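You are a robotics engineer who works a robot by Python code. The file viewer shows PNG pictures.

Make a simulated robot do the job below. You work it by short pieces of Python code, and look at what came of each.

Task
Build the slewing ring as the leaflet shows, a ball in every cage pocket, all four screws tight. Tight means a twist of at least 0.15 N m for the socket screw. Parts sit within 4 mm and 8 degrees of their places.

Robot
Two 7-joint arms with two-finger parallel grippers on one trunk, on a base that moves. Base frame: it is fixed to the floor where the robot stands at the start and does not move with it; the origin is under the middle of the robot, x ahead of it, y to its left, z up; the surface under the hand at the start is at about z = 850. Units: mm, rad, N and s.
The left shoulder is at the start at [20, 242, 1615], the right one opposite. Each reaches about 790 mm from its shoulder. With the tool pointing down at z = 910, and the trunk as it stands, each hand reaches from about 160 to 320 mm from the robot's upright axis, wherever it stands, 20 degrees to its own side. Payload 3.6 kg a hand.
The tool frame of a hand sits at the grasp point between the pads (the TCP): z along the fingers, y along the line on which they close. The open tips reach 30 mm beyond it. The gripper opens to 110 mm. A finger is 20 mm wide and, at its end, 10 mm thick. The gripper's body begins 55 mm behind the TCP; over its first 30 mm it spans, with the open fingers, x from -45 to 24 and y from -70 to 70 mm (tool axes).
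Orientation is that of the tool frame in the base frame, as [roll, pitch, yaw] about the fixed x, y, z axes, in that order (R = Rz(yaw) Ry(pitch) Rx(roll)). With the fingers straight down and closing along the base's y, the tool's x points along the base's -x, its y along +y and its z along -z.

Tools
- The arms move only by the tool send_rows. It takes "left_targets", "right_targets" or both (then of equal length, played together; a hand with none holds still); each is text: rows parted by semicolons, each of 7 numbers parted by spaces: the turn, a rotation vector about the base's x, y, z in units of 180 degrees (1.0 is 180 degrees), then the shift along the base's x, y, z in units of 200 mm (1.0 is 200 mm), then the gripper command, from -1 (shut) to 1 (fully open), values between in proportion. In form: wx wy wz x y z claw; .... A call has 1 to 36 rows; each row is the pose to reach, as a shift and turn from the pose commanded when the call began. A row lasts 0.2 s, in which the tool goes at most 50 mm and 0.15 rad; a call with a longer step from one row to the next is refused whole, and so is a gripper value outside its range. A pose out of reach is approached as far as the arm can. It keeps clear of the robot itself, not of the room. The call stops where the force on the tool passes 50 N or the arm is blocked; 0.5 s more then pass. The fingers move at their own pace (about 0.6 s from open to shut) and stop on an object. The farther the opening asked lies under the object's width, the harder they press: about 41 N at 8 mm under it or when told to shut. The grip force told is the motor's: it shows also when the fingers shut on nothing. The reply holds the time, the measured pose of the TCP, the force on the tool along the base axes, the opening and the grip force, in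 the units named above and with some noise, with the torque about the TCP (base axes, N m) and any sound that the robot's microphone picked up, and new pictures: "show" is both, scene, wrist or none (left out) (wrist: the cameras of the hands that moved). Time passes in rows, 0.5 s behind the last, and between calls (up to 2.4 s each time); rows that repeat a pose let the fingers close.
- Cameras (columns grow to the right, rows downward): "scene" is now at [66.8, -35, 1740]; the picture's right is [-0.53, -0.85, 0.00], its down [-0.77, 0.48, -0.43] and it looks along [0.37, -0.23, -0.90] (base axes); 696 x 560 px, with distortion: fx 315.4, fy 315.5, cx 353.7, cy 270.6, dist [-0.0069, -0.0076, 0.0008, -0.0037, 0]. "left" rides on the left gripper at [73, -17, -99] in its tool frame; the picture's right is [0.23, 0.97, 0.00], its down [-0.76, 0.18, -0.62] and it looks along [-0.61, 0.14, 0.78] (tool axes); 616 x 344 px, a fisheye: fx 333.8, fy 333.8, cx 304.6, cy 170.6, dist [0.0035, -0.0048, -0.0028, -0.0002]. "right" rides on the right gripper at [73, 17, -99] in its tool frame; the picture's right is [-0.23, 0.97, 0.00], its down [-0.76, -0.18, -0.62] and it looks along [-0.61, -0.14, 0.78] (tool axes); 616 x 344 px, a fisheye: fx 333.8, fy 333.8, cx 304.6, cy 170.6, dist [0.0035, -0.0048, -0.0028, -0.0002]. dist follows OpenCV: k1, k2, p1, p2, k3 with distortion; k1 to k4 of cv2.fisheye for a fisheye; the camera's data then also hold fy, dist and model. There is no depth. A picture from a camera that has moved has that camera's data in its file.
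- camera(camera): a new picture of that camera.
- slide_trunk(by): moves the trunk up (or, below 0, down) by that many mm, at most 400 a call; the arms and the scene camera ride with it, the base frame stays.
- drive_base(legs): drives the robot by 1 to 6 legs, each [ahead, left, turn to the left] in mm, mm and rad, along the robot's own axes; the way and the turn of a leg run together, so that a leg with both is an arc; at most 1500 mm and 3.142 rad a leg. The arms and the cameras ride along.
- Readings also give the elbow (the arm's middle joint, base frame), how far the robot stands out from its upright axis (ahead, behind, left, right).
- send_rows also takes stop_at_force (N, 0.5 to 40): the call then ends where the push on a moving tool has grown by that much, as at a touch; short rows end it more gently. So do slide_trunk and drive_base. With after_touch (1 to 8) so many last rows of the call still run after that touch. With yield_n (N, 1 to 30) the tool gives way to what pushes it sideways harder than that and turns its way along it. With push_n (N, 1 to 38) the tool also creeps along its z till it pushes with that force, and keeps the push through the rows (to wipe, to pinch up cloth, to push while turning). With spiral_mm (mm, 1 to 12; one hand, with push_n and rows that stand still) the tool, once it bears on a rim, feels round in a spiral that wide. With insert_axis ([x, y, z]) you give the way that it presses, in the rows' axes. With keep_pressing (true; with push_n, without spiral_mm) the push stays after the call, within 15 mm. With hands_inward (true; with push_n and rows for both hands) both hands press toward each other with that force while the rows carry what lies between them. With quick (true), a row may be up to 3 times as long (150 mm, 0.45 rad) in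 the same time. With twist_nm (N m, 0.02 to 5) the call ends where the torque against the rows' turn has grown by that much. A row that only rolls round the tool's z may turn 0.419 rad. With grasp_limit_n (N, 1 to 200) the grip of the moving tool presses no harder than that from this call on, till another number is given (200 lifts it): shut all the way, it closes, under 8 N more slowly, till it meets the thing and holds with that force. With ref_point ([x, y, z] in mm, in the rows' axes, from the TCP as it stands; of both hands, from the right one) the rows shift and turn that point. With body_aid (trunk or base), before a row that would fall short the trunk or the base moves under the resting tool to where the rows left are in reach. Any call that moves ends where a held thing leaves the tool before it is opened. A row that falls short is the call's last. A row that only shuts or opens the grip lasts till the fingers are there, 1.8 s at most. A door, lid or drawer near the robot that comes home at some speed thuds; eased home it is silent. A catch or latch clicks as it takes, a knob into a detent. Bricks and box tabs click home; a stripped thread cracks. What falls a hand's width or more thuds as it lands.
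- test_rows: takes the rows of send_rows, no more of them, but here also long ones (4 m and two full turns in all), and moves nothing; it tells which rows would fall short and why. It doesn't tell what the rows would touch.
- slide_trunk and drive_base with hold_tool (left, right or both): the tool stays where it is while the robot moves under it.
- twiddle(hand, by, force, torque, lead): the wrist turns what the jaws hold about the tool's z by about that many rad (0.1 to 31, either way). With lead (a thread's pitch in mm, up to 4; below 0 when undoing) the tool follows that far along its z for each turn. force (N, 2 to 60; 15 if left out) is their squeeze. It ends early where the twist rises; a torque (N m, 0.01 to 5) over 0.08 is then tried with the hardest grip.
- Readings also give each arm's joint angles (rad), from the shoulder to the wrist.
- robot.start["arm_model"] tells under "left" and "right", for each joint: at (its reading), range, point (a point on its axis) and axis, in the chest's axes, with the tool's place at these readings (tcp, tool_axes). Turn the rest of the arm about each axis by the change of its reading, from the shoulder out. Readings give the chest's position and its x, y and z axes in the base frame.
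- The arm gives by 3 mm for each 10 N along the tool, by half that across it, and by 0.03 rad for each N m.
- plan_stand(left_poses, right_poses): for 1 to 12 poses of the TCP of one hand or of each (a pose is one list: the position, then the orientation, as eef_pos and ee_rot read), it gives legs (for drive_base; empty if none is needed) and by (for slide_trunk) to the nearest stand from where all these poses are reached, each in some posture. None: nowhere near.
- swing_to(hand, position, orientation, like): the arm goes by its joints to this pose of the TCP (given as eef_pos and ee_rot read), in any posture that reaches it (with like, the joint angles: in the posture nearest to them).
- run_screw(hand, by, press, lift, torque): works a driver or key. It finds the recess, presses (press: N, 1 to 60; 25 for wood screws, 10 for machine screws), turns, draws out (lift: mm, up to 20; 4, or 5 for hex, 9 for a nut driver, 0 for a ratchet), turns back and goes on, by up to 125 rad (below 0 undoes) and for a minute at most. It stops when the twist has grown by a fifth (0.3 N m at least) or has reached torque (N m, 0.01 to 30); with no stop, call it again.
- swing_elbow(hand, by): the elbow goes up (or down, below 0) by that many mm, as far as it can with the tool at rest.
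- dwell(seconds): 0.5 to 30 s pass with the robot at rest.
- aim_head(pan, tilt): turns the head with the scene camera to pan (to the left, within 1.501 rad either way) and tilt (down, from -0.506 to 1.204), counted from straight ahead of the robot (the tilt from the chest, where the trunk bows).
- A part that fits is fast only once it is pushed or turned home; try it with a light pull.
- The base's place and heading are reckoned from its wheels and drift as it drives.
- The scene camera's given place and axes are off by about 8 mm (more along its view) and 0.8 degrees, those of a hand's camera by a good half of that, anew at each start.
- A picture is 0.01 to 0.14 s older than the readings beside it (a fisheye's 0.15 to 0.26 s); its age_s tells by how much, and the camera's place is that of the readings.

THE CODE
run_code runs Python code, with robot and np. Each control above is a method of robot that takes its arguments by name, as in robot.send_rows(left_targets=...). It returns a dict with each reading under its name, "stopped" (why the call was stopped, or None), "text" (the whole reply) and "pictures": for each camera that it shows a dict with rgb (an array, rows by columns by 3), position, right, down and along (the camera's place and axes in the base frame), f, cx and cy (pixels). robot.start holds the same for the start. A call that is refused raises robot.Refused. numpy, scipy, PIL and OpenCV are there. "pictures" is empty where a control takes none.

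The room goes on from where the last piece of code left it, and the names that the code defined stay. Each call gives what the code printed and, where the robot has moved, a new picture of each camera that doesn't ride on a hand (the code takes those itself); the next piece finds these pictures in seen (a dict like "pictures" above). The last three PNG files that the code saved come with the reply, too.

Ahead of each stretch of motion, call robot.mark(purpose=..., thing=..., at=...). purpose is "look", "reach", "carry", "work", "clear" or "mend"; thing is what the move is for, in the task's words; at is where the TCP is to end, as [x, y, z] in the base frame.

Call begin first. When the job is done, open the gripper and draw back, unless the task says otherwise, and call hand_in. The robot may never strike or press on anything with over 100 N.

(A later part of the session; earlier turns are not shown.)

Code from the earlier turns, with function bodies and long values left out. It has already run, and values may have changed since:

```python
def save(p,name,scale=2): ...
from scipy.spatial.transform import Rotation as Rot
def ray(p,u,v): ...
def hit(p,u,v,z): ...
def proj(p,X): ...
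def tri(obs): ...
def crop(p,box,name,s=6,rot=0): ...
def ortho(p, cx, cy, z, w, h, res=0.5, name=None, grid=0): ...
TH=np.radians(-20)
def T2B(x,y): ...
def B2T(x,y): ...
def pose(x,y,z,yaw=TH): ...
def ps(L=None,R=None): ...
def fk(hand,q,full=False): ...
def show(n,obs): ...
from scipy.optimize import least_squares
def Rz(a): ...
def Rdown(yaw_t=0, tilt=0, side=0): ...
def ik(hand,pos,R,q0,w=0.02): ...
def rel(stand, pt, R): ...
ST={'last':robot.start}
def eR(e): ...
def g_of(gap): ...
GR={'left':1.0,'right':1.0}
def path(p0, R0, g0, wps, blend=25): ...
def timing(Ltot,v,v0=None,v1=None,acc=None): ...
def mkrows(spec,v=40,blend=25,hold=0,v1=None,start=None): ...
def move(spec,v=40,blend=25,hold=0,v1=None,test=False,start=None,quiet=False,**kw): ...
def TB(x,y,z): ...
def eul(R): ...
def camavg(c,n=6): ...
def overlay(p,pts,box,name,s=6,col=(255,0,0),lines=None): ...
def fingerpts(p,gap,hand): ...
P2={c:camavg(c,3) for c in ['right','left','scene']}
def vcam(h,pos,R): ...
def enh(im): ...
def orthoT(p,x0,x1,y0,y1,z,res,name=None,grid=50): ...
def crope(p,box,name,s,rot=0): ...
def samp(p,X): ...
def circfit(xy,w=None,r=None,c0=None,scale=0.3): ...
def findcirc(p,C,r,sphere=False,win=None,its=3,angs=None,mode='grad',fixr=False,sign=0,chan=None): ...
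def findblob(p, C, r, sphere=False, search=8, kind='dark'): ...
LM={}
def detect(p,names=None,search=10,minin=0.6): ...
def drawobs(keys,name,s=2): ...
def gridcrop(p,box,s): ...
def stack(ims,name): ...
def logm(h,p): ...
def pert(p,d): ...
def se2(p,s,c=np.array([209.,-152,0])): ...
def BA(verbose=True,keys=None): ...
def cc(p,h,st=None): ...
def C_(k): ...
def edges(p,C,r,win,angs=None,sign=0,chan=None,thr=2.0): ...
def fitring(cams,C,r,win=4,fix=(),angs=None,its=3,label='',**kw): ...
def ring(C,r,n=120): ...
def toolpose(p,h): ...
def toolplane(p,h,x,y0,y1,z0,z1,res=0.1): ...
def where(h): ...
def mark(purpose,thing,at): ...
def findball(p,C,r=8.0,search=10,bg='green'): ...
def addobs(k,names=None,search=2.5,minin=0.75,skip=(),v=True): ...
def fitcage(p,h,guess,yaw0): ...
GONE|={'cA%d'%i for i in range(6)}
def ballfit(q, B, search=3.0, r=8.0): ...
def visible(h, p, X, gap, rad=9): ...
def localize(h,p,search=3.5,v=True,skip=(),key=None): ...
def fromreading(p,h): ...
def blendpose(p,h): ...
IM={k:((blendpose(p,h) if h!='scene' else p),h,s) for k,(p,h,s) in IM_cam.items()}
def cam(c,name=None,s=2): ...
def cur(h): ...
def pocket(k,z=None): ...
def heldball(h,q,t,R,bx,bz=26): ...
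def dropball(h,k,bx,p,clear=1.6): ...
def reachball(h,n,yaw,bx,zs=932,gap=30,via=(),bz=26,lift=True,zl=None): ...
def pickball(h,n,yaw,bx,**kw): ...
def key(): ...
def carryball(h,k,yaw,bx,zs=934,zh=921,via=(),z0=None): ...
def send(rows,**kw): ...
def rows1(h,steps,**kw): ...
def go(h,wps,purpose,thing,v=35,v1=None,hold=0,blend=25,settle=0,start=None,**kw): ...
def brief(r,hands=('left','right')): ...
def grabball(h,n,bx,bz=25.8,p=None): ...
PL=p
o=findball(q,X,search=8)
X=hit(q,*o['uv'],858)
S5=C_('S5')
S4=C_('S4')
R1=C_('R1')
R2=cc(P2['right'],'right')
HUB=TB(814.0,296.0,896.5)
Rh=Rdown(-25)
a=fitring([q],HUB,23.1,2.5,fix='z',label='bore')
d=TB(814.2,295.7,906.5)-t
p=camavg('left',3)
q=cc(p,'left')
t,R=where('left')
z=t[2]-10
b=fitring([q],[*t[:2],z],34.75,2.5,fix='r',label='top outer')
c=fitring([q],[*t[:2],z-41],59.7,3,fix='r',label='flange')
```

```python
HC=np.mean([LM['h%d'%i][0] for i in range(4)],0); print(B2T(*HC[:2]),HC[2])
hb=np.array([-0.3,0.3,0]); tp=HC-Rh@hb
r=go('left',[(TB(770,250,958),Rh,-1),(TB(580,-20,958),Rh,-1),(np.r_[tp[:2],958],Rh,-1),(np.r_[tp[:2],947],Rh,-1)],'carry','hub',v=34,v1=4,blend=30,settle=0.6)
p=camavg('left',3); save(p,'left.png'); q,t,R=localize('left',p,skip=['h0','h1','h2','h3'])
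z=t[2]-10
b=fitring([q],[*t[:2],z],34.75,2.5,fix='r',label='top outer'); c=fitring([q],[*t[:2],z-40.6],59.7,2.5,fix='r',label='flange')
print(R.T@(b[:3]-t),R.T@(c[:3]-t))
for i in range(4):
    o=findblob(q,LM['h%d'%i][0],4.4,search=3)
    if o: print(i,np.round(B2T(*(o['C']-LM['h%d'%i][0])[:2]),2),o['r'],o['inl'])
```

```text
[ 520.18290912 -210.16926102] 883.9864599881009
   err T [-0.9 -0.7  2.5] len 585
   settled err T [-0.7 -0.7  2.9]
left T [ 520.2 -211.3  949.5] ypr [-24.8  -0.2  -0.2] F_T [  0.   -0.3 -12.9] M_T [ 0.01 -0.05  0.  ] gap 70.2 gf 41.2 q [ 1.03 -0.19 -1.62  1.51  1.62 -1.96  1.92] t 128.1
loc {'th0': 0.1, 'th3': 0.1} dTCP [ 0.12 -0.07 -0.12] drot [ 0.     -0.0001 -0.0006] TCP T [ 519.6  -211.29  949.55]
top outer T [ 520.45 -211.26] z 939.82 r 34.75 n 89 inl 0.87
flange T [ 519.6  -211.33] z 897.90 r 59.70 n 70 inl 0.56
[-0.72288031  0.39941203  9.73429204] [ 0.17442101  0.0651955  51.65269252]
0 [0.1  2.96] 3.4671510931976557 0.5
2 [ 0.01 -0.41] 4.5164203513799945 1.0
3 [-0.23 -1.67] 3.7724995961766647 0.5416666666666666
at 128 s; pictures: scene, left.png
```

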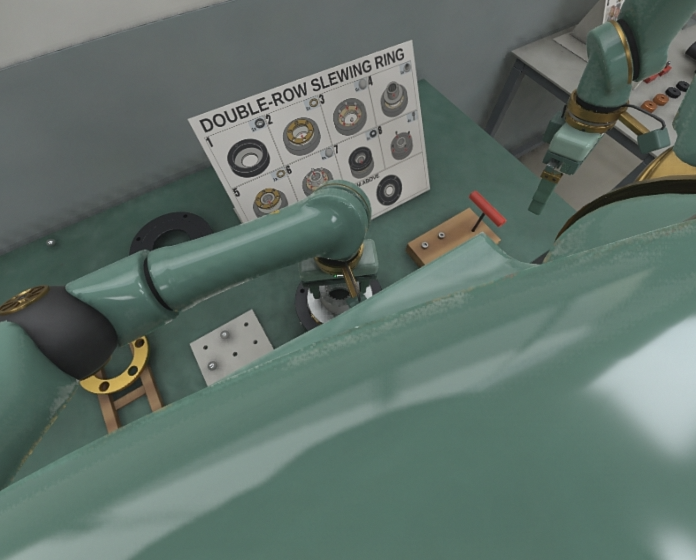

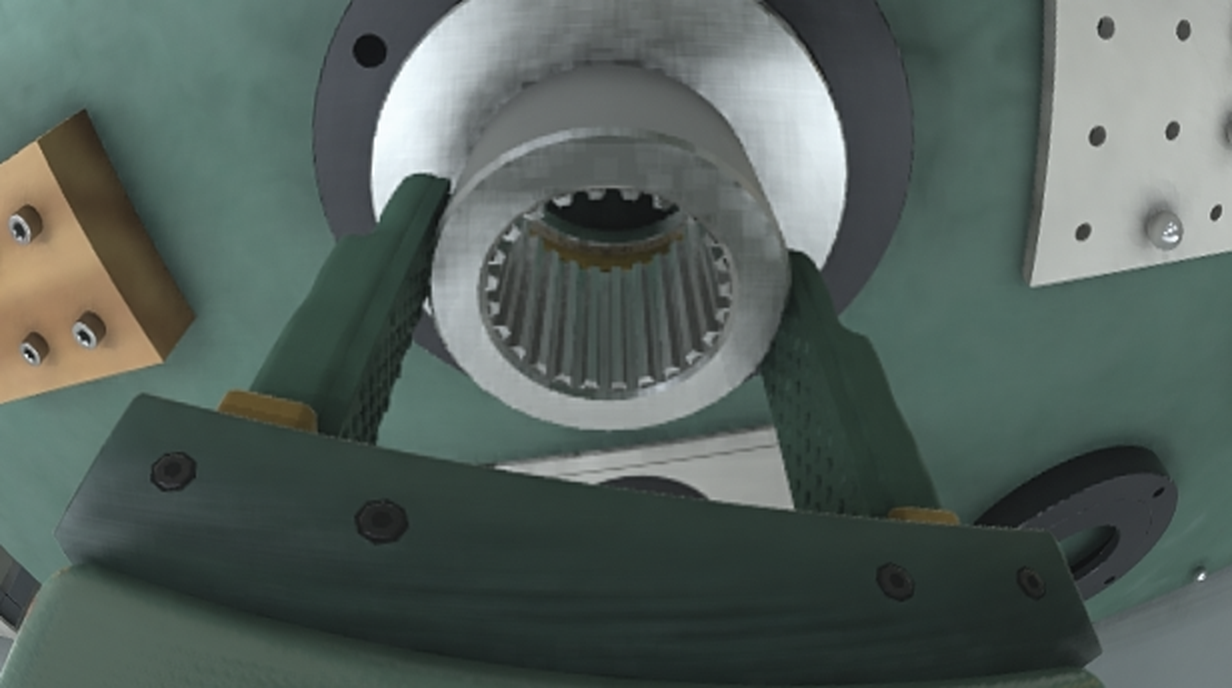

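```python
t,R=cur('left'); d=np.r_[T2B(0.0,0.5),0]; mark('carry','hub',t+d+[0,0,-18])
rows1('left',[(*(d+[0,0,-z]),0) for z in [2,4.5,7,9.5,12,14,16,17.5,19,20.5,22]],stop_at_force=9)
r=robot.dwell(seconds=0.5); ST['last']=r; brief(r,['left'])
p=camavg('left',3); save(p,'left.png'); q,t,R=localize('left',p)
b=fitring([q],[*t[:2],t[2]-9.8],34.75,2.5,fix='r',label='top outer'); c=fitring([q],[*t[:2],t[2]-51],59.7,1.5,fix='r',label='flange')
```

```text
left T [ 519.8 -210.5  932.1] ypr [-25.1  -0.3   0.1] F_T [  0.2  -0.  -11.1] M_T [ 0.02 -0.02  0.01] gap 70.2 gf 41.1 q [ 1.   -0.19 -1.64  1.48  1.57 -1.92  1.89] t 130.6
   !! ["stopped in row 10 (left hand): the force on the tool changed by as much as was asked; the commanded pose now lies on the row's line, as far along as the tool got"]
left T [ 519.8 -210.6  932.1] ypr [-25.1  -0.3   0.1] F_T [  0.2  -0.7 -11.8] M_T [ 0.02 -0.07 -0.01] gap 70.2 gf 40.6 q [ 1.   -0.19 -1.64  1.48  1.57 -1.92  1.89] t 131.1
loc {'h2': 0.0, 'th3': 0.0} dTCP [0.45 0.16 0.04] drot [-0.     -0.0002  0.0004] TCP T [ 519.37 -210.64  932.45]
top outer T [ 520.18 -210.54] z 922.83 r 34.75 n 87 inl 0.80
flange T [ 519.63 -210.5 ] z 880.79 r 59.70 n 72 inl 0.62
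at 131 s; pictures: scene, left.png
```

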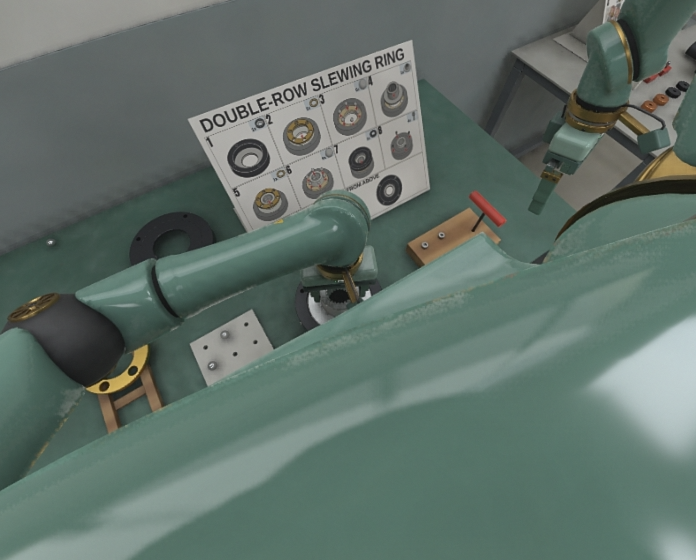

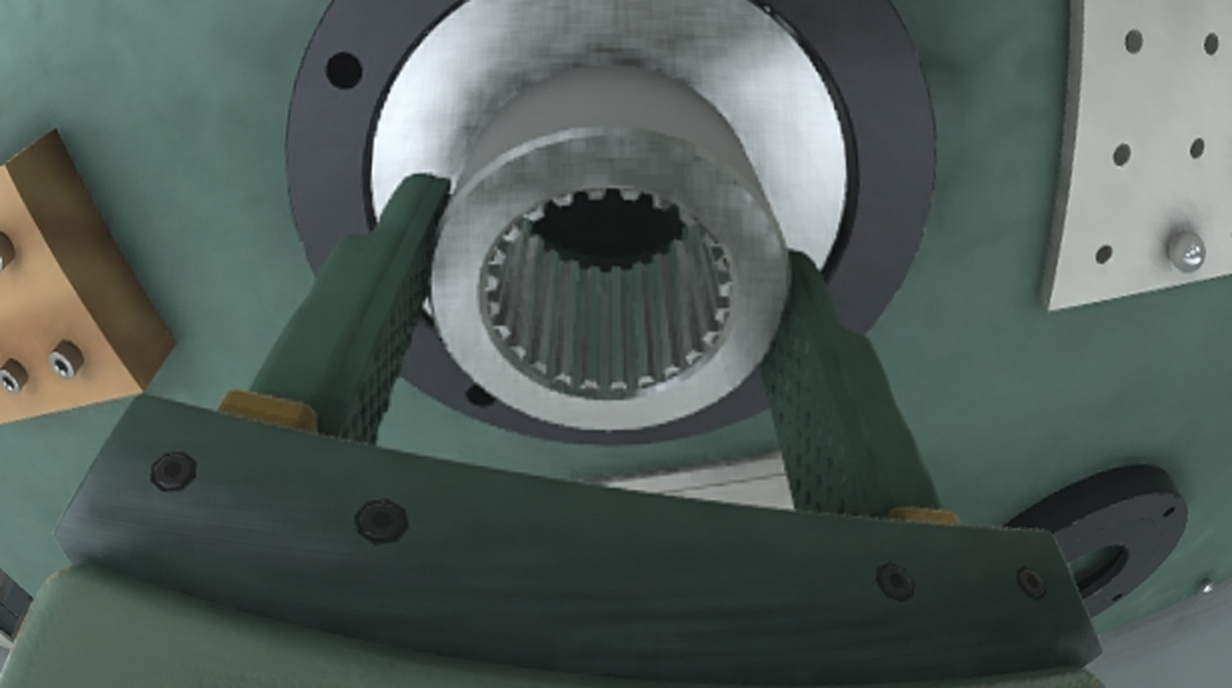

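```python
t,R=cur('left'); mark('clear','hub',t)
rows1('left',[(0,0,-1,0),(0,0,-1,84)])
t,R=cur('left'); cB=np.mean([LM['cB%d'%i][0] for i in range(6)],0); print(B2T(*cB[:2]),cB[2])
c=B2T(*cB[:2]); R0=Rdown(0)
go('left',[(np.r_[t[:2],966],R,g_of(92)),(TB(560,-40,960),Rdown(-15),1),(TB(c[0]-46,c[1],930),R0,1),(TB(c[0]-44,c[1],893.5),R0,1)],'reach','upper cage',v=38,v1=5,blend=16,settle=0.6)
p=camavg('left',3); save(p,'left.png'); q,t,R=localize('left',p,key='L21'); print(R.T@(cB-t))
```

```text
err T [ 2.4  0.6 -1.2] len 1
left T [ 521.3 -210.2  930.2] ypr [-25.1  -0.2   0.1] F_T [0.6 0.3 0. ] M_T [-0.    0.03  0.  ] gap 84.4 gf 0.1 q [ 1.   -0.19 -1.64  1.47  1.57 -1.92  1.88] t 132.6
[641.13833729 180.67672362] 869.8636882780849
   err T [ 2.9  1.6 -0.2] len 400
   settled err T [2.7 1.9 0.3]
left T [598.4 181.7 894.6] ypr [ 0.1  0.1 -0.1] F_T [-0.2  0.  -0.6] M_T [-0.04 -0.01  0.  ] gap 108.1 gf 0.1 q [ 0.87  0.96 -1.43  1.95  1.43 -1.53  1.51] t 136.5
loc {'cB1': 0.0, 'cB2': 0.2, 'cB3': 0.2, 'cB4': 0.3, 'th0': 0.1} dTCP [ 0.26 -0.48  0.41] drot [ 0.     -0.0003 -0.0003] TCP T [598.   180.14 894.56]
[-43.15339844   0.50038381  24.67817586]
at 137 s; pictures: scene, left.png
```

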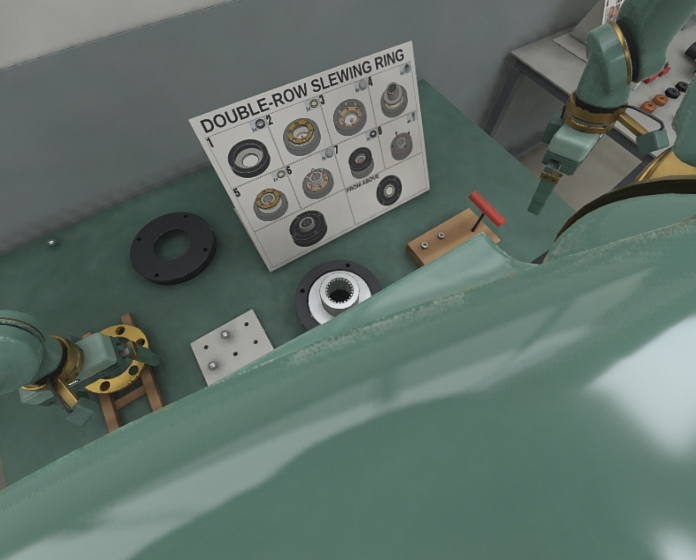

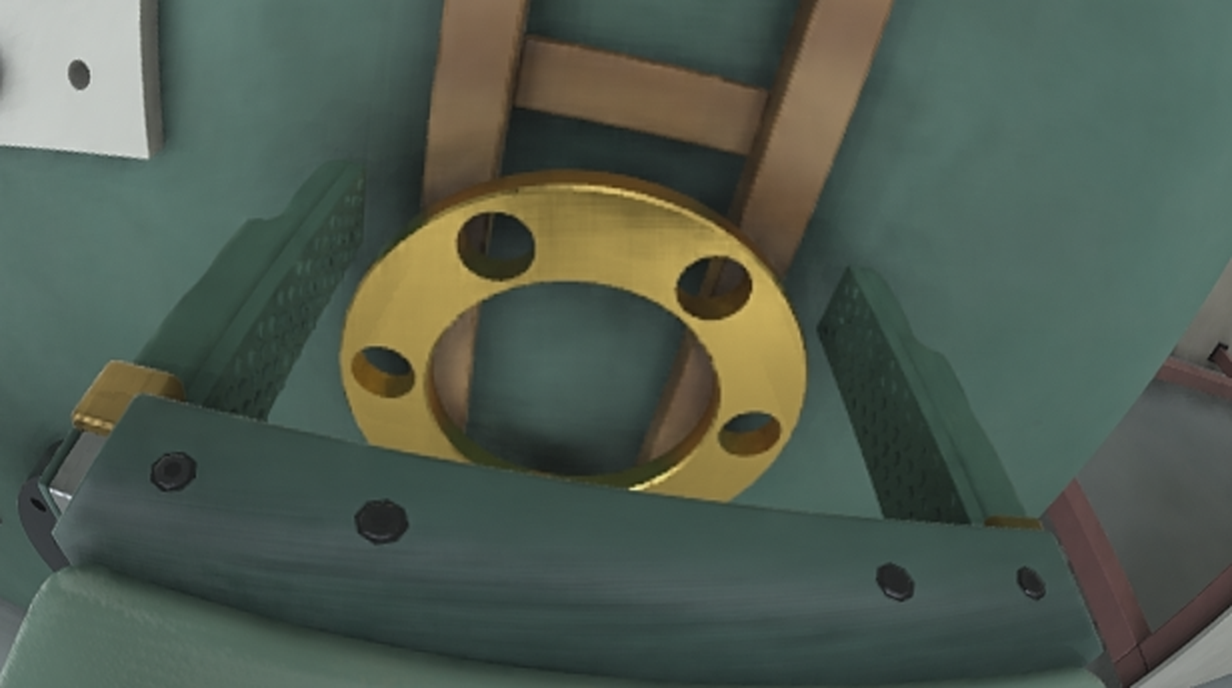

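```python
d=np.r_[T2B(10.3,0.6),-2.8]; mark('reach','upper cage',t+d)
rows1('left',[(*(d*[0.4,0.4,1]),110),(*(d*[0.75,0.75,1]),110),(*d,110),(*d,110)])
rows1('left',[(0,0,0,99)])
r=robot.dwell(seconds=0.5); ST['last']=r; brief(r,['left'])
p=camavg('left',3); save(p,'left.png'); t,R=where('left'); x=fitcage(p,'left',cB,30.6); print(R.T@(x[:3]-t))
```

```text
err T [ 0.7 -0.1 -0.1] len 11
left T [606.7 180.4 891.4] ypr [ 0.1  0.1 -0.1] F_T [-0.7  0.7  0.5] M_T [ 0.04  0.04 -0.02] gap 108.4 gf 0.5 q [ 0.87  0.94 -1.43  1.91  1.44 -1.53  1.48] t 137.4
   err T [1.4 1.8 0.6] len 0
left T [607.4 182.3 892.1] ypr [ 0.1  0.2 -0.1] F_T [-0.7 -0.5  0.4] M_T [0.14 0.03 0.02] gap 103.2 gf 19.7 q [ 0.87  0.94 -1.43  1.91  1.44 -1.53  1.48] t 138.0
left T [607.2 182.3 892. ] ypr [ 0.1  0.2 -0.1] F_T [-1.4 -0.5 -1.1] M_T [ 0.02  0.02 -0.03] gap 99.2 gf 3.1 q [ 0.87  0.94 -1.43  1.91  1.44 -1.53  1.48] t 138.5
left TCP T [607.08 182.24] z 891.50 yaw/pitch/roll [ 0.13  0.21 -0.08]
Traceback (most recent call last):
  File "code62", line 6, in <module>
    p=camavg('left',3); save(p,'left.png'); t,R=where('left'); x=fitcage(p,'left',cB,30.6); print(R.T@(x[:3]-t))
                                                                 ~~~~~~~^^^^^^^^^^^^^^^^^^
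  File "code35", line 14, in fitcage
    s=least_squares(f,np.r_[guess,0,0,0]); x=s.x
  File "code35", line 13, in <lambda>
    f=lambda x:(proj(q,L@Rot.from_rotvec(x[3:]).as_matrix().T+x[:3])-U).ravel()
                       ~^~~~~~~~~~~~~~~~~~~~~~~~~~~~~~~~~~~~~
ValueError: matmul: Input operand 1 has a mismatch in its core dimension 0, with gufunc signature (n?,k),(k,m?)->(n?,m?) (size 3 is different from 0)
at 139 s; pictures: scene, left.png
```

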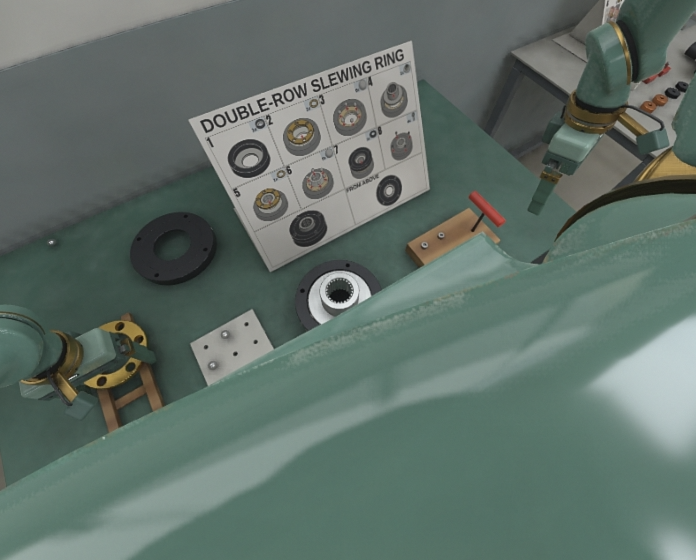

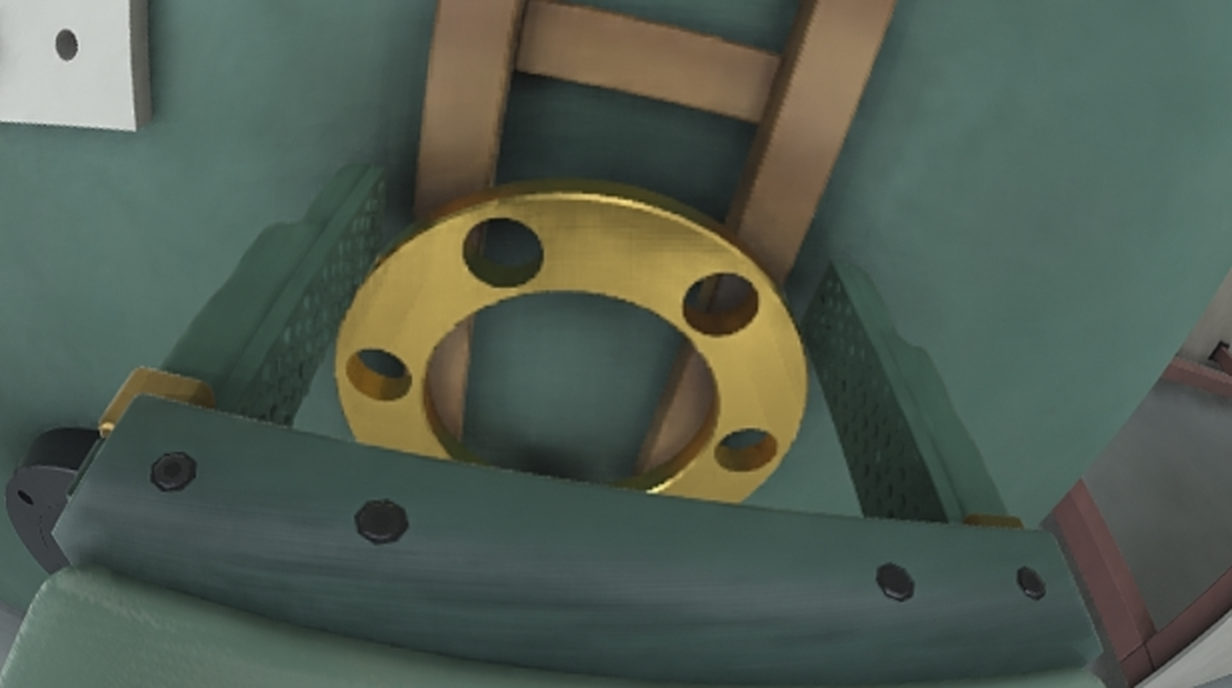

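```python
GONE|={'cB%d'%i for i in range(6)}
def fitcage(p,h,guess,yaw0,search=3,q=None,flat=False):
    q=q or cc(p,h); obs=[]
    for i in range(6):
        a=TH+np.radians(yaw0+60*i); loc=48*np.array([np.cos(a),np.sin(a),0])
        if not visible(h,p,guess+loc,ST['last'][h+'_finger_gap'],4): continue
        o=findblob(q,guess+loc,8.4,search=search)
        if o and o['inl']>0.7 and abs(o['r']-8.45)<0.5: obs.append((loc,o['uv']))
    if len(obs)<2: print('cage: too few pockets',len(obs)); return None
    L=np.array([o[0] for o in obs]); U=np.array([o[1] for o in obs])
    f=lambda x:np.r_[(proj(q,L@Rot.from_rotvec(x[3:]).as_matrix().T+x[:3])-U).ravel(),x[3:5]*(1000 if flat else 3)]
    s=least_squares(f,np.r_[guess,0,0,0]); x=s.x
    print('cage',len(obs),'T',np.round(B2T(*x[:2]),2),'z %.2f'%x[2],'rot deg',np.round(np.degrees(np.r_[B2T(*x[3:5]),x[5]]),2),'res',np.abs(s.fun).max().round(2))
    return x
q,t,R=localize('left',p)
x=fitcage(p,'left',TB(650,181,870),30.6,search=7,q=q,flat=True); print(R.T@(x[:3]-t))
```

```text
loc {'th0': 0.0} dTCP [-0.13 -0.68  0.53] drot [-0.0006  0.0002 -0.0002] TCP T [606.95 181.56 892.03]
cage 4 T [650.68 181.76] z 870.30 rot deg [-0.   -0.   -3.07] res 0.12
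[-43.80657352   0.15594449  21.57922404]
at 139 s; pictures: none, as the robot has not moved
```

```python
cB=x[:3].copy(); t,R=cur('left'); Rc=Rdown(-3)
go('left',[(t+np.r_[T2B(-2,0),22],R,g_of(104)),(np.r_[cB[:2],922],Rc,g_of(42)),(np.r_[cB[:2],908],Rc,g_of(42))],'mend','upper cage',v=14,v1=5,blend=8,settle=0.6)
p=camavg('left',3); t,R=where('left'); x=fitcage(p,'left',cB,27.5,flat=True); b=R.T@(x[:3]-t); print(b)
assert ST['last']['left_finger_gap']<47
d=R@(b-[0,0,24.8]); d[:2]*=0.7; mark('reach','upper cage',t+d)
rows1('left',[(*(d*[1,1,0.45]),42),(*(d*[1,1,0.85]),42),(*d,42)])
r=robot.dwell(seconds=0.5); ST['last']=r
p=camavg('left',3); save(p,'left.png'); t,R=where('left'); x=fitcage(p,'left',cB,27.5,flat=True); b=R.T@(x[:3]-t); print(b)
```

```text
err T [ 3.3  0.7 -0. ] len 47
   settled err T [ 3.3  0.7 -0. ]
left T [652.9 180.7 908. ] ypr [-2.9 -0.1 -0.1] F_T [ 0.3 -0.1  0.7] M_T [-0.02  0.   -0.01] gap 42.3 gf 0.1 q [ 0.95  0.88 -1.39  1.78  1.54 -1.57  1.35] t 141.3
left TCP T [652.16 181.01] z 907.97 yaw/pitch/roll [-2.95 -0.1  -0.09]
cage 4 T [650.89 181.  ] z 869.17 rot deg [-0.    0.    0.02] res 0.14
[ 1.33554611e+00 -1.49754774e-02  3.87989352e+01]
   err T [2.1 1.5 0.8] len 14
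left T [650.8 181.5 894.8] ypr [-2.9 -0.1 -0.1] F_T [ 0.1 -0.2  0.6] M_T [0.03 0.05 0.02] gap 42.3 gf 0.1 q [ 0.92  0.87 -1.4   1.76  1.5  -1.54  1.34] t 142.2
left TCP T [650.41 181.66] z 895.13 yaw/pitch/roll [-2.92 -0.14 -0.08]
cage 5 T [651.28 182.37] z 869.92 rot deg [-0.    0.    0.04] res 0.17
[-0.7760229   0.78659506 25.20786127]
at 143 s; pictures: scene, left.png
```

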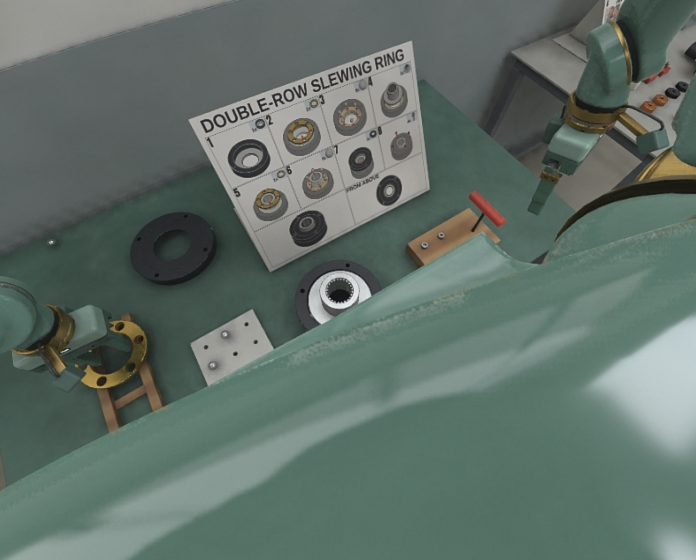

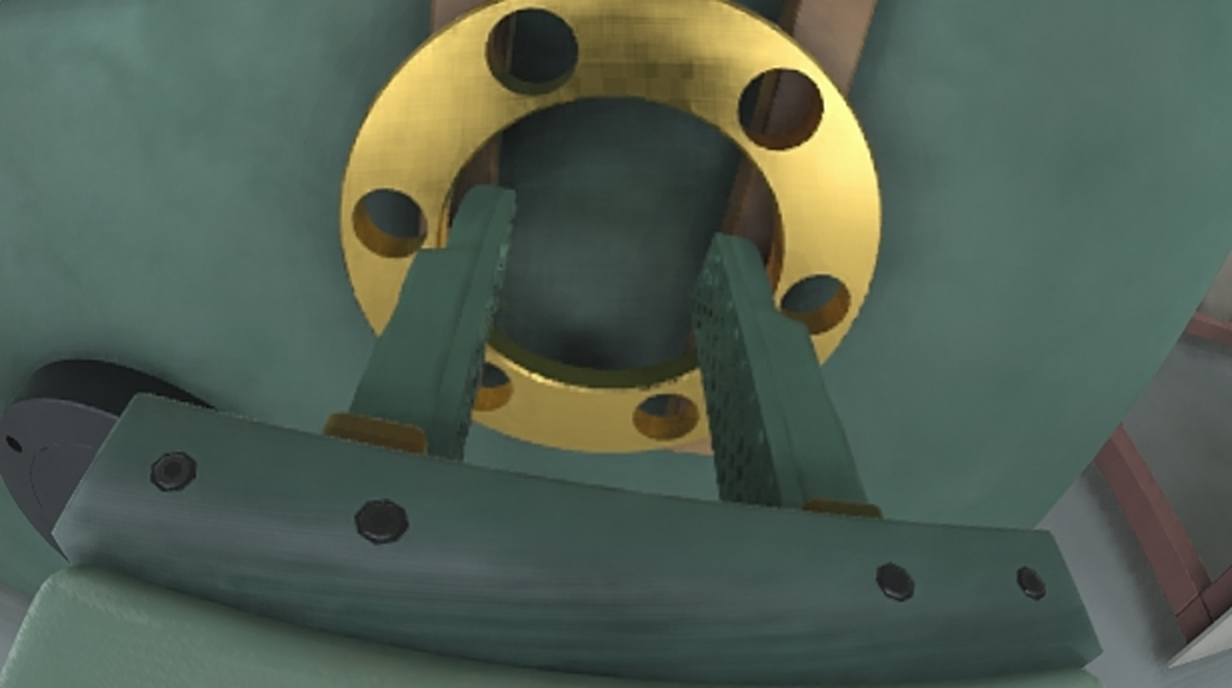

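```python
t,R=cur('left'); mark('reach','upper cage',t)
rows1('left',[(0,0,0,63)])
mark('carry','upper cage',t+[0,0,14]); rows1('left',[(0,0,3,63),(0,0,9,63),(0,0,14,63)])
r=robot.dwell(seconds=0.8); ST['last']=r; brief(r,['left'])
p=camavg('left',3); save(p,'left.png'); t,R=where('left'); x=fitcage(p,'left',t+R@[-0.4,0.3,25.5],27.5); b=R.T@(x[:3]-t); print(b)
```

```text
err T [2.6 1.4 0.5] len 0
left T [651.2 181.4 894.5] ypr [-2.9 -0.1  0. ] F_T [ 0.2 -0.5 -0.1] M_T [ 0.17 -0.09 -0.03] gap 55.0 gf 0.0 q [ 0.92  0.86 -1.4   1.76  1.5  -1.54  1.34] t 147.9
   err T [ 1.1  1.9 -0.7] len 14
left T [649.8 181.9 907.3] ypr [-2.8 -0.1 -0.1] F_T [-0.  -0.2 -4.3] M_T [0.03 0.   0.  ] gap 55.2 gf 0.0 q [ 0.94  0.88 -1.4   1.79  1.53 -1.57  1.36] t 149.1
left T [651.  181.3 908. ] ypr [-2.9 -0.1 -0.1] F_T [-0.2 -0.4 -4.2] M_T [0.   0.   0.01] gap 55.2 gf 0.1 q [ 0.94  0.88 -1.4   1.79  1.53 -1.57  1.36] t 149.9
left TCP T [649.61 181.1 ] z 908.00 yaw/pitch/roll [-2.92 -0.07 -0.06]
cage 4 T [650.25 181.16] z 883.06 rot deg [-0.15  0.02 -0.15] res 0.07
[-0.61029223  0.11480418 24.93669998]
at 151 s; pictures: scene, left.png
```

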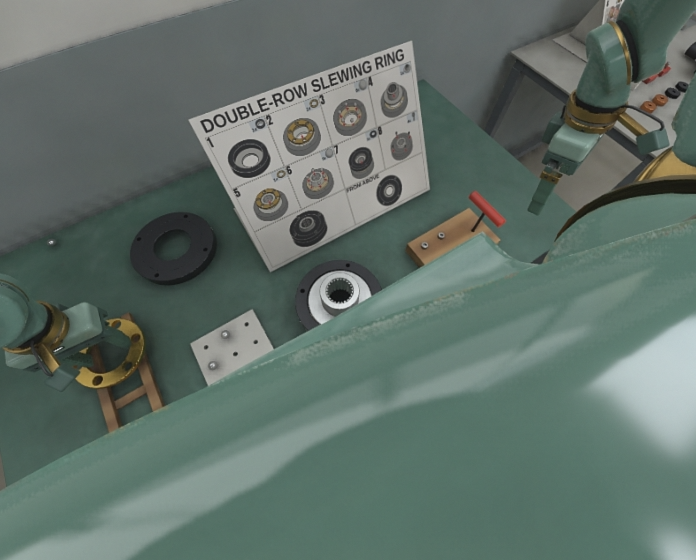

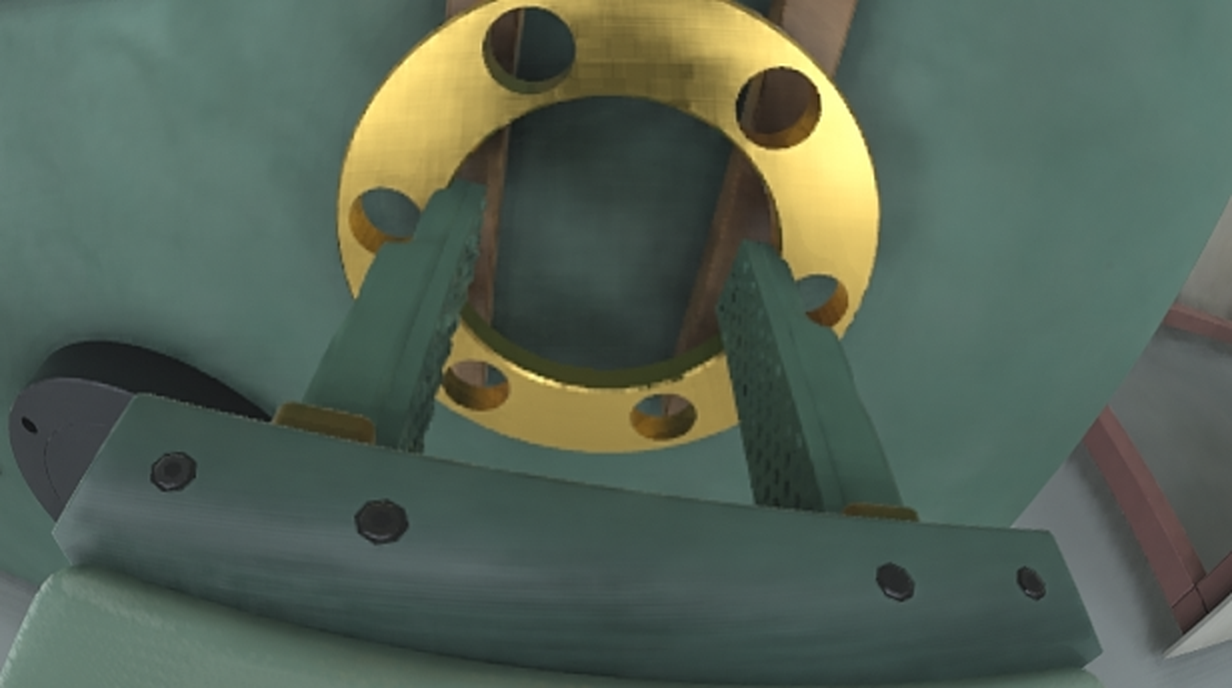

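```python
g=GR['left']; tp=TB(520.3,-210.3,0)-R0@np.array([-0.6,0.1,0])
r=go('left',[(TB(625,130,950),Rdown(-2),g),(TB(545,-70,968),R0,g),(np.r_[tp[:2],968],R0,g),(np.r_[tp[:2],960],R0,g)],'carry','upper cage',v=34,v1=4,blend=22,settle=0.7)
p=camavg('left',3); save(p,'left.png'); q,t,R=localize('left',p)
x=fitcage(p,'left',t+R@[-0.6,0.1,24.9],30.4,q=q)
cg=fitring([q],t+R@[-0.6,0.1,24.9],59.2,2,fix='z',label='cage outer')
a=fitring([q],TB(520.3,-210.3,922.4),25.0,2,fix='z',label='hub bore chamfer',angs=np.r_[90:270:3]-20)
overlay(q,np.vstack([ring(a[:3],a[3]),ring(a[:3],34.75),ring(cg[:3],cg[3])]),(150,0,460,250),'a.png',4)
```

```text
err T [ 0.6  0.5 -1.1] len 416
   settled err T [-0.9  1.5 -1.7]
left T [ 517.8 -210.   958.3] ypr [ 0.2 -0.1  0.2] F_T [-0.8 -0.7 -3.3] M_T [-0.03  0.03  0.02] gap 55.3 gf 0.0 q [ 1.08 -0.2  -1.65  1.53  1.66 -1.94  2.38] t 157.6
loc {'h1': 0.1, 'th2': 0.1, 'th3': 0.1} dTCP [ 1.05 -0.38  0.07] drot [-0.0001 -0.0002 -0.0004] TCP T [ 518.78 -210.41  957.83]
cage 3 T [ 519.45 -210.33] z 932.84 rot deg [ 0.16 -0.03 -0.15] res 0.01
cage outer T [ 519.44 -210.24] z 932.93 r 59.02 n 69 inl 0.84
hub bore chamfer T [ 519.41 -211.03] z 922.40 r 23.29 n 59 inl 0.69
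at 158 s; pictures: scene, left.png, a.png
```

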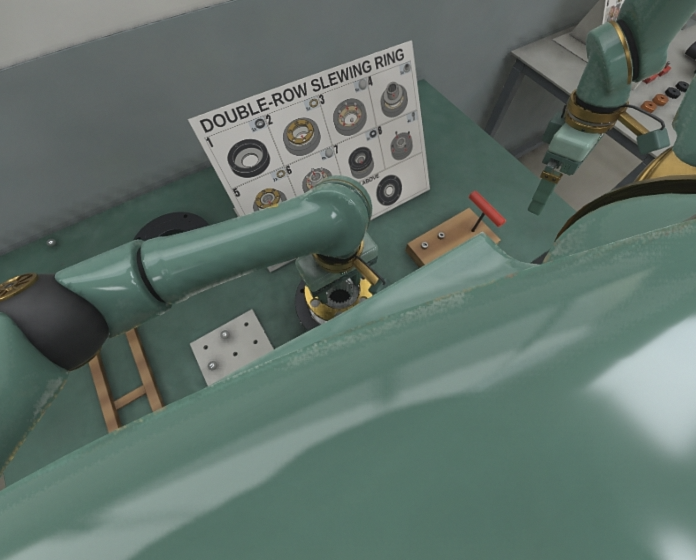

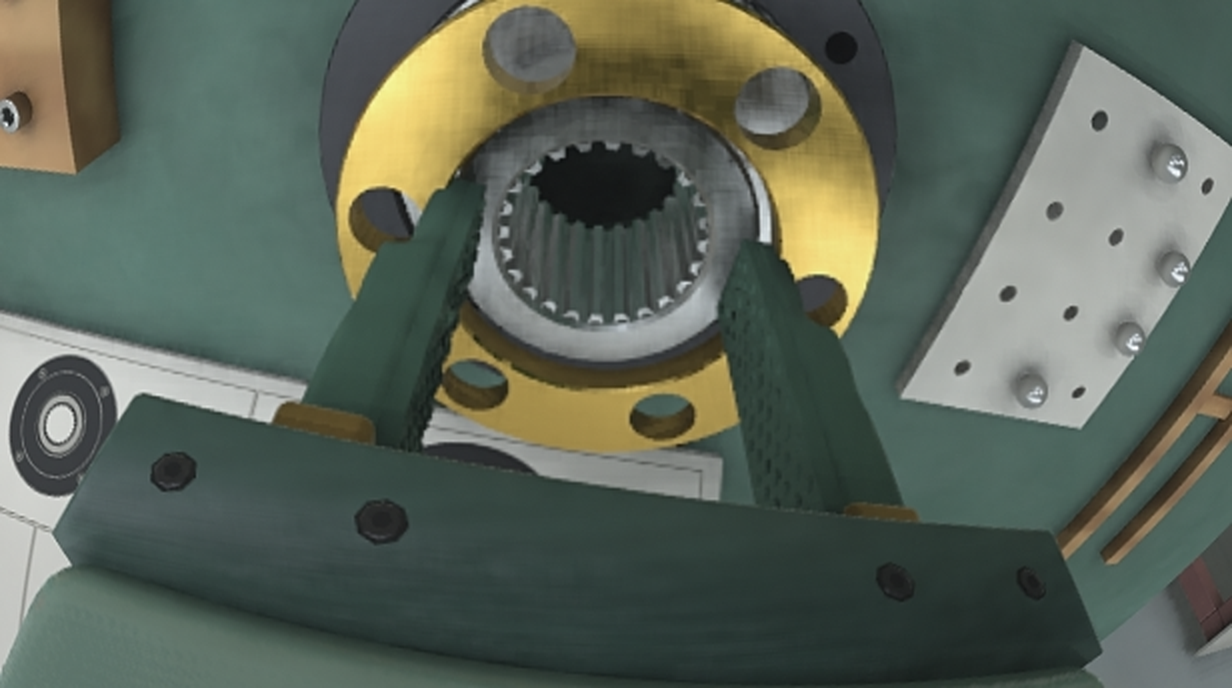

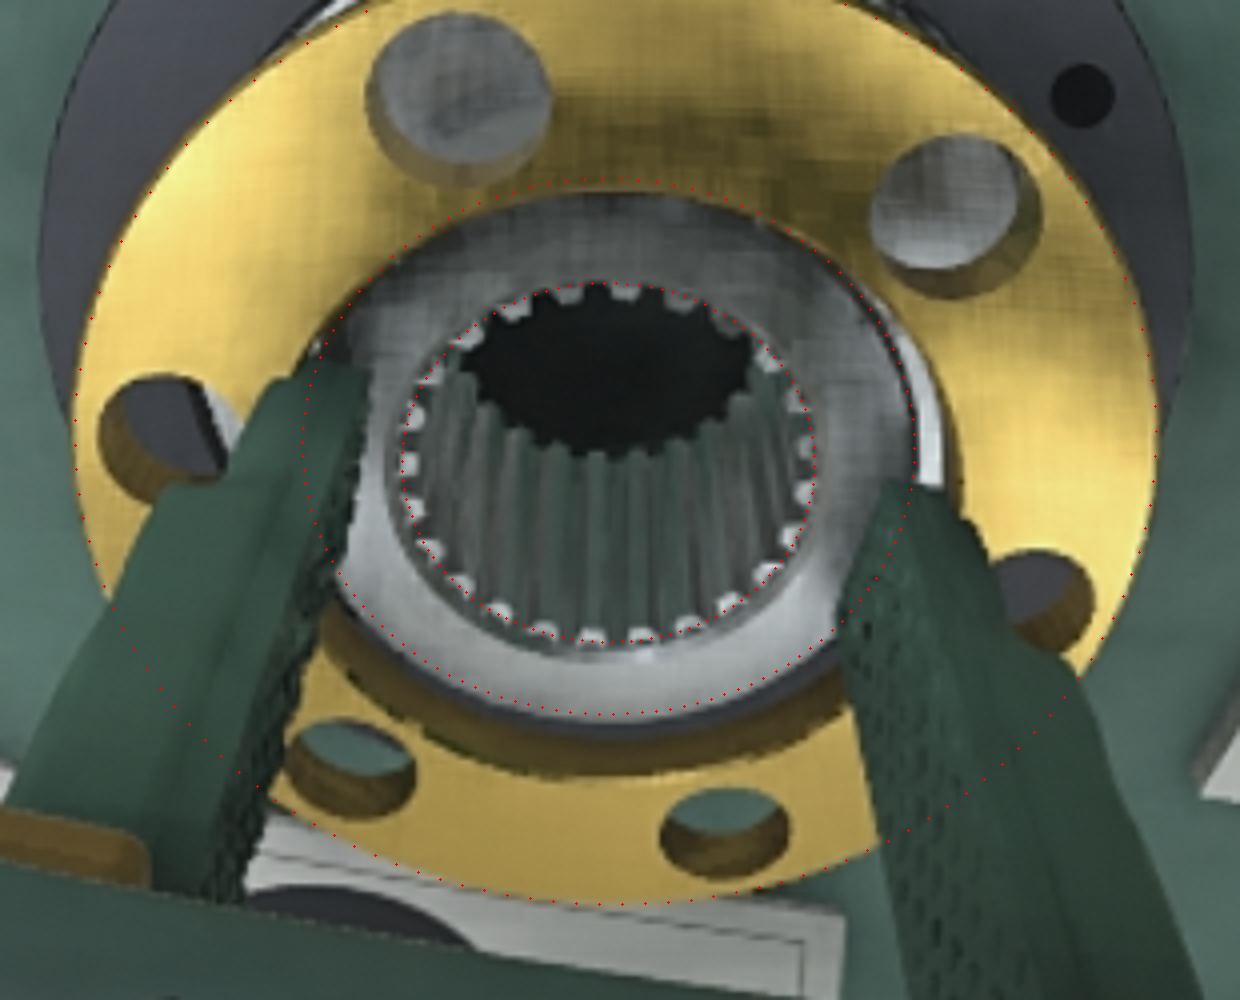

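```python
t,R=cur('left'); d=np.r_[T2B(-0.2,-0.8),0]; mark('carry','upper cage',t+d+[0,0,-6])
rows1('left',[(*(d+[0,0,-z]),63) for z in [1,2.5,4,5.5,7,8.5,10]],stop_at_force=5)
r=robot.dwell(seconds=0.5); ST['last']=r; brief(r,['left'])
p=camavg('left',3); save(p,'left.png'); q,t,R=localize('left',p)
cg=fitring([q],t+R@[-0.6,0.1,24.9],59.05,2,fix='r',label='cage outer')
a=fitring([q],TB(519.8,-211,922.4),23.3,1.5,fix='z',label='hub bore',angs=np.r_[90:270:3]-20)
overlay(q,np.vstack([ring(a[:3],a[3]),ring(a[:3],34.75),ring(cg[:3],cg[3])]),(150,0,460,250),'a.png',4)
```

```text
left T [ 520.1 -210.6  954.4] ypr [0.2 0.  0.1] F_T [0.3 2.2 1.7] M_T [-0.07  0.07 -0.03] gap 55.4 gf 0.0 q [ 1.08 -0.2  -1.65  1.52  1.66 -1.93  2.37] t 161.8
   !! ["stopped in row 6 (left hand): the force on the tool changed by as much as was asked; the commanded pose now lies on the row's line, as far along as the tool got"]
left T [ 520.1 -210.6  954.4] ypr [0.1 0.  0.1] F_T [1.3 3.2 1.6] M_T [ 0.04  0.   -0.02] gap 55.4 gf 0.0 q [ 1.08 -0.2  -1.65  1.52  1.66 -1.93  2.37] t 162.4
loc {'h1': 0.0, 'th2': 0.1, 'th3': 0.1} dTCP [ 0.28  0.36 -0.14] drot [ 0.0004  0.0003 -0.0005] TCP T [ 519.62 -211.72  955.43]
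cage outer T [ 520.18 -211.51] z 930.28 r 59.05 n 68 inl 0.91
hub bore T [ 519.6  -211.14] z 922.40 r 23.23 n 58 inl 0.59
at 163 s; pictures: scene, left.png, a.png
```

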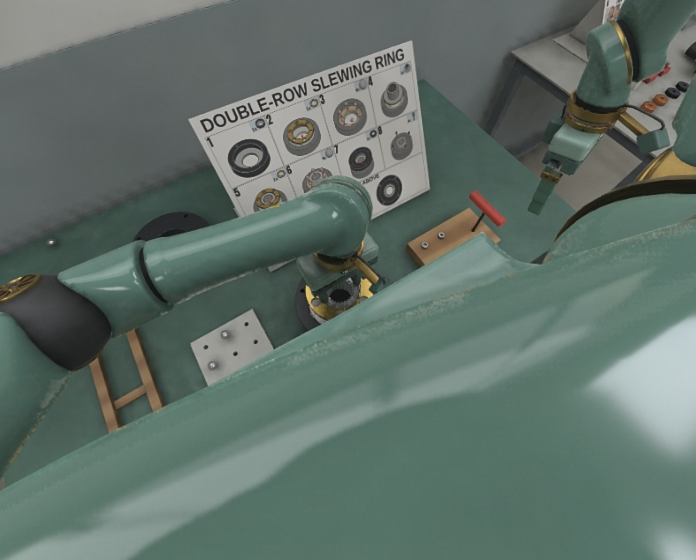

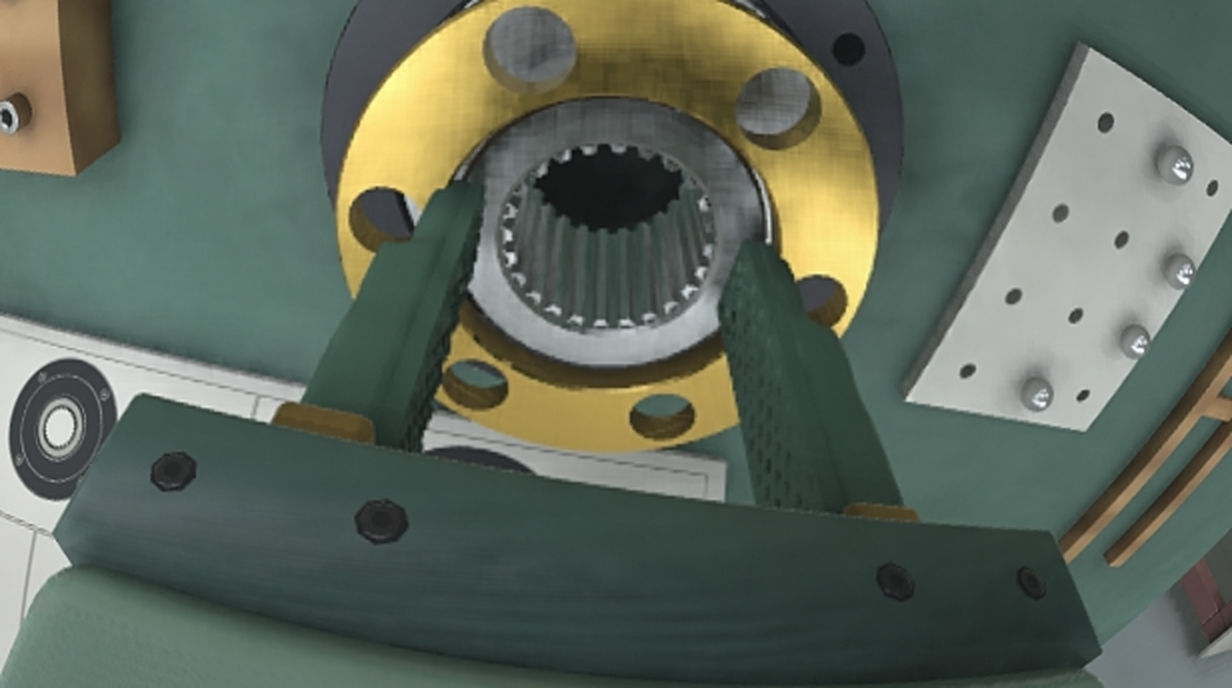

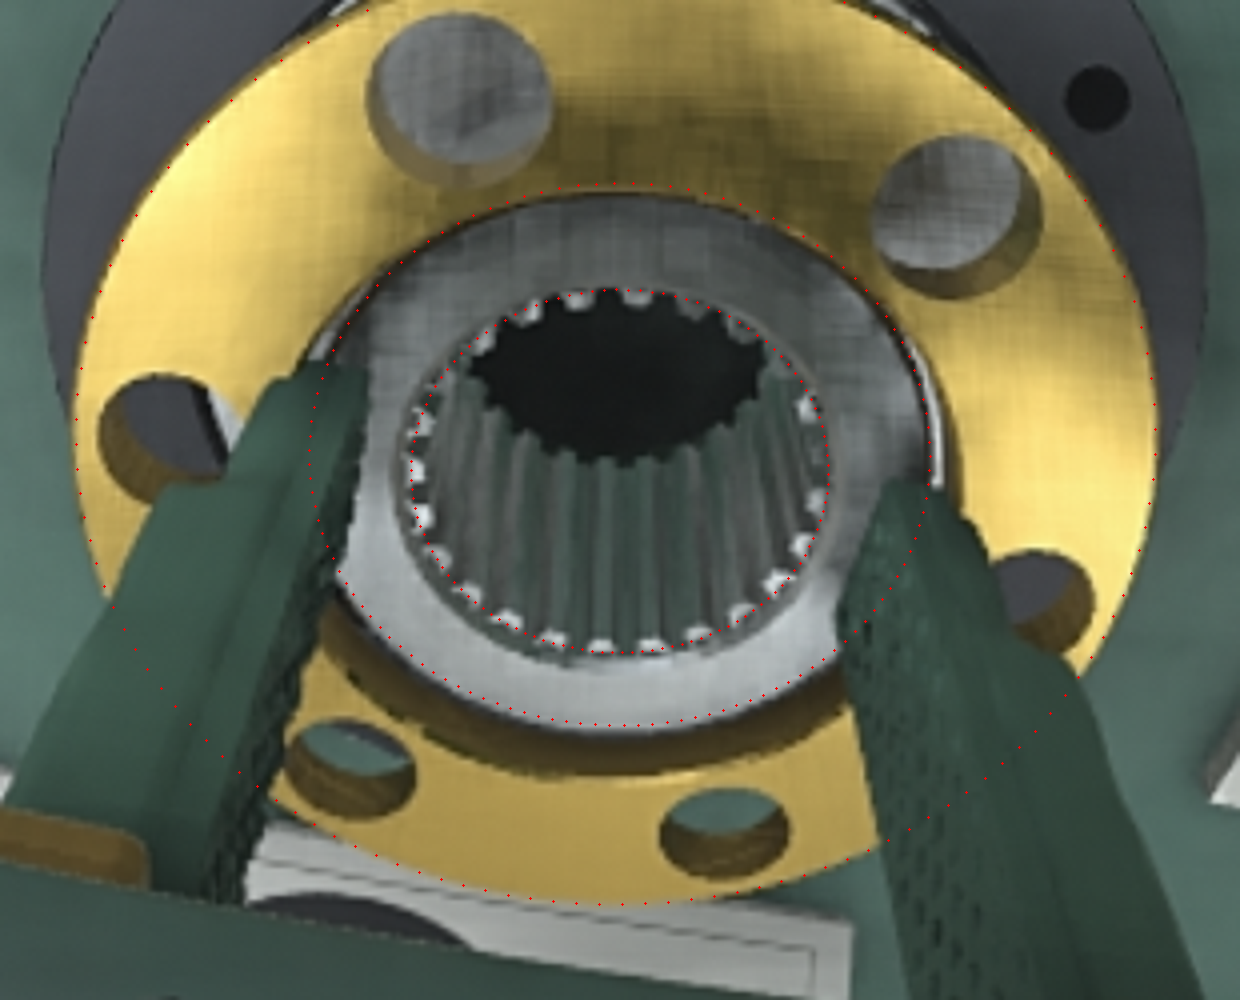

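```python
t,R=cur('left'); mark('clear','upper cage',t)
rows1('left',[(0,0,0,46)])
r=robot.dwell(seconds=0.7); ST['last']=r; brief(r,['left'])
p=camavg('left',3); save(p,'left.png')
```

```text
left T [ 520.  -210.2  954.4] ypr [-0.  -0.1  0.1] F_T [-0.1  2.4  1. ] M_T [-0.02  0.   -0.04] gap 45.7 gf 0.6 q [ 1.08 -0.2  -1.65  1.52  1.66 -1.93  2.37] t 166.2
   !! ['stopped in row 1 (left hand): the held thing left the tool; the commanded pose is now the measured one']
left T [ 520.  -210.2  954.4] ypr [-0.  -0.1  0.1] F_T [-0.2  1.8  2.3] M_T [-0.02  0.02 -0.01] gap 45.7 gf 0.1 q [ 1.08 -0.2  -1.65  1.52  1.66 -1.93  2.37] t 166.9
at 167 s; pictures: scene, left.png
```

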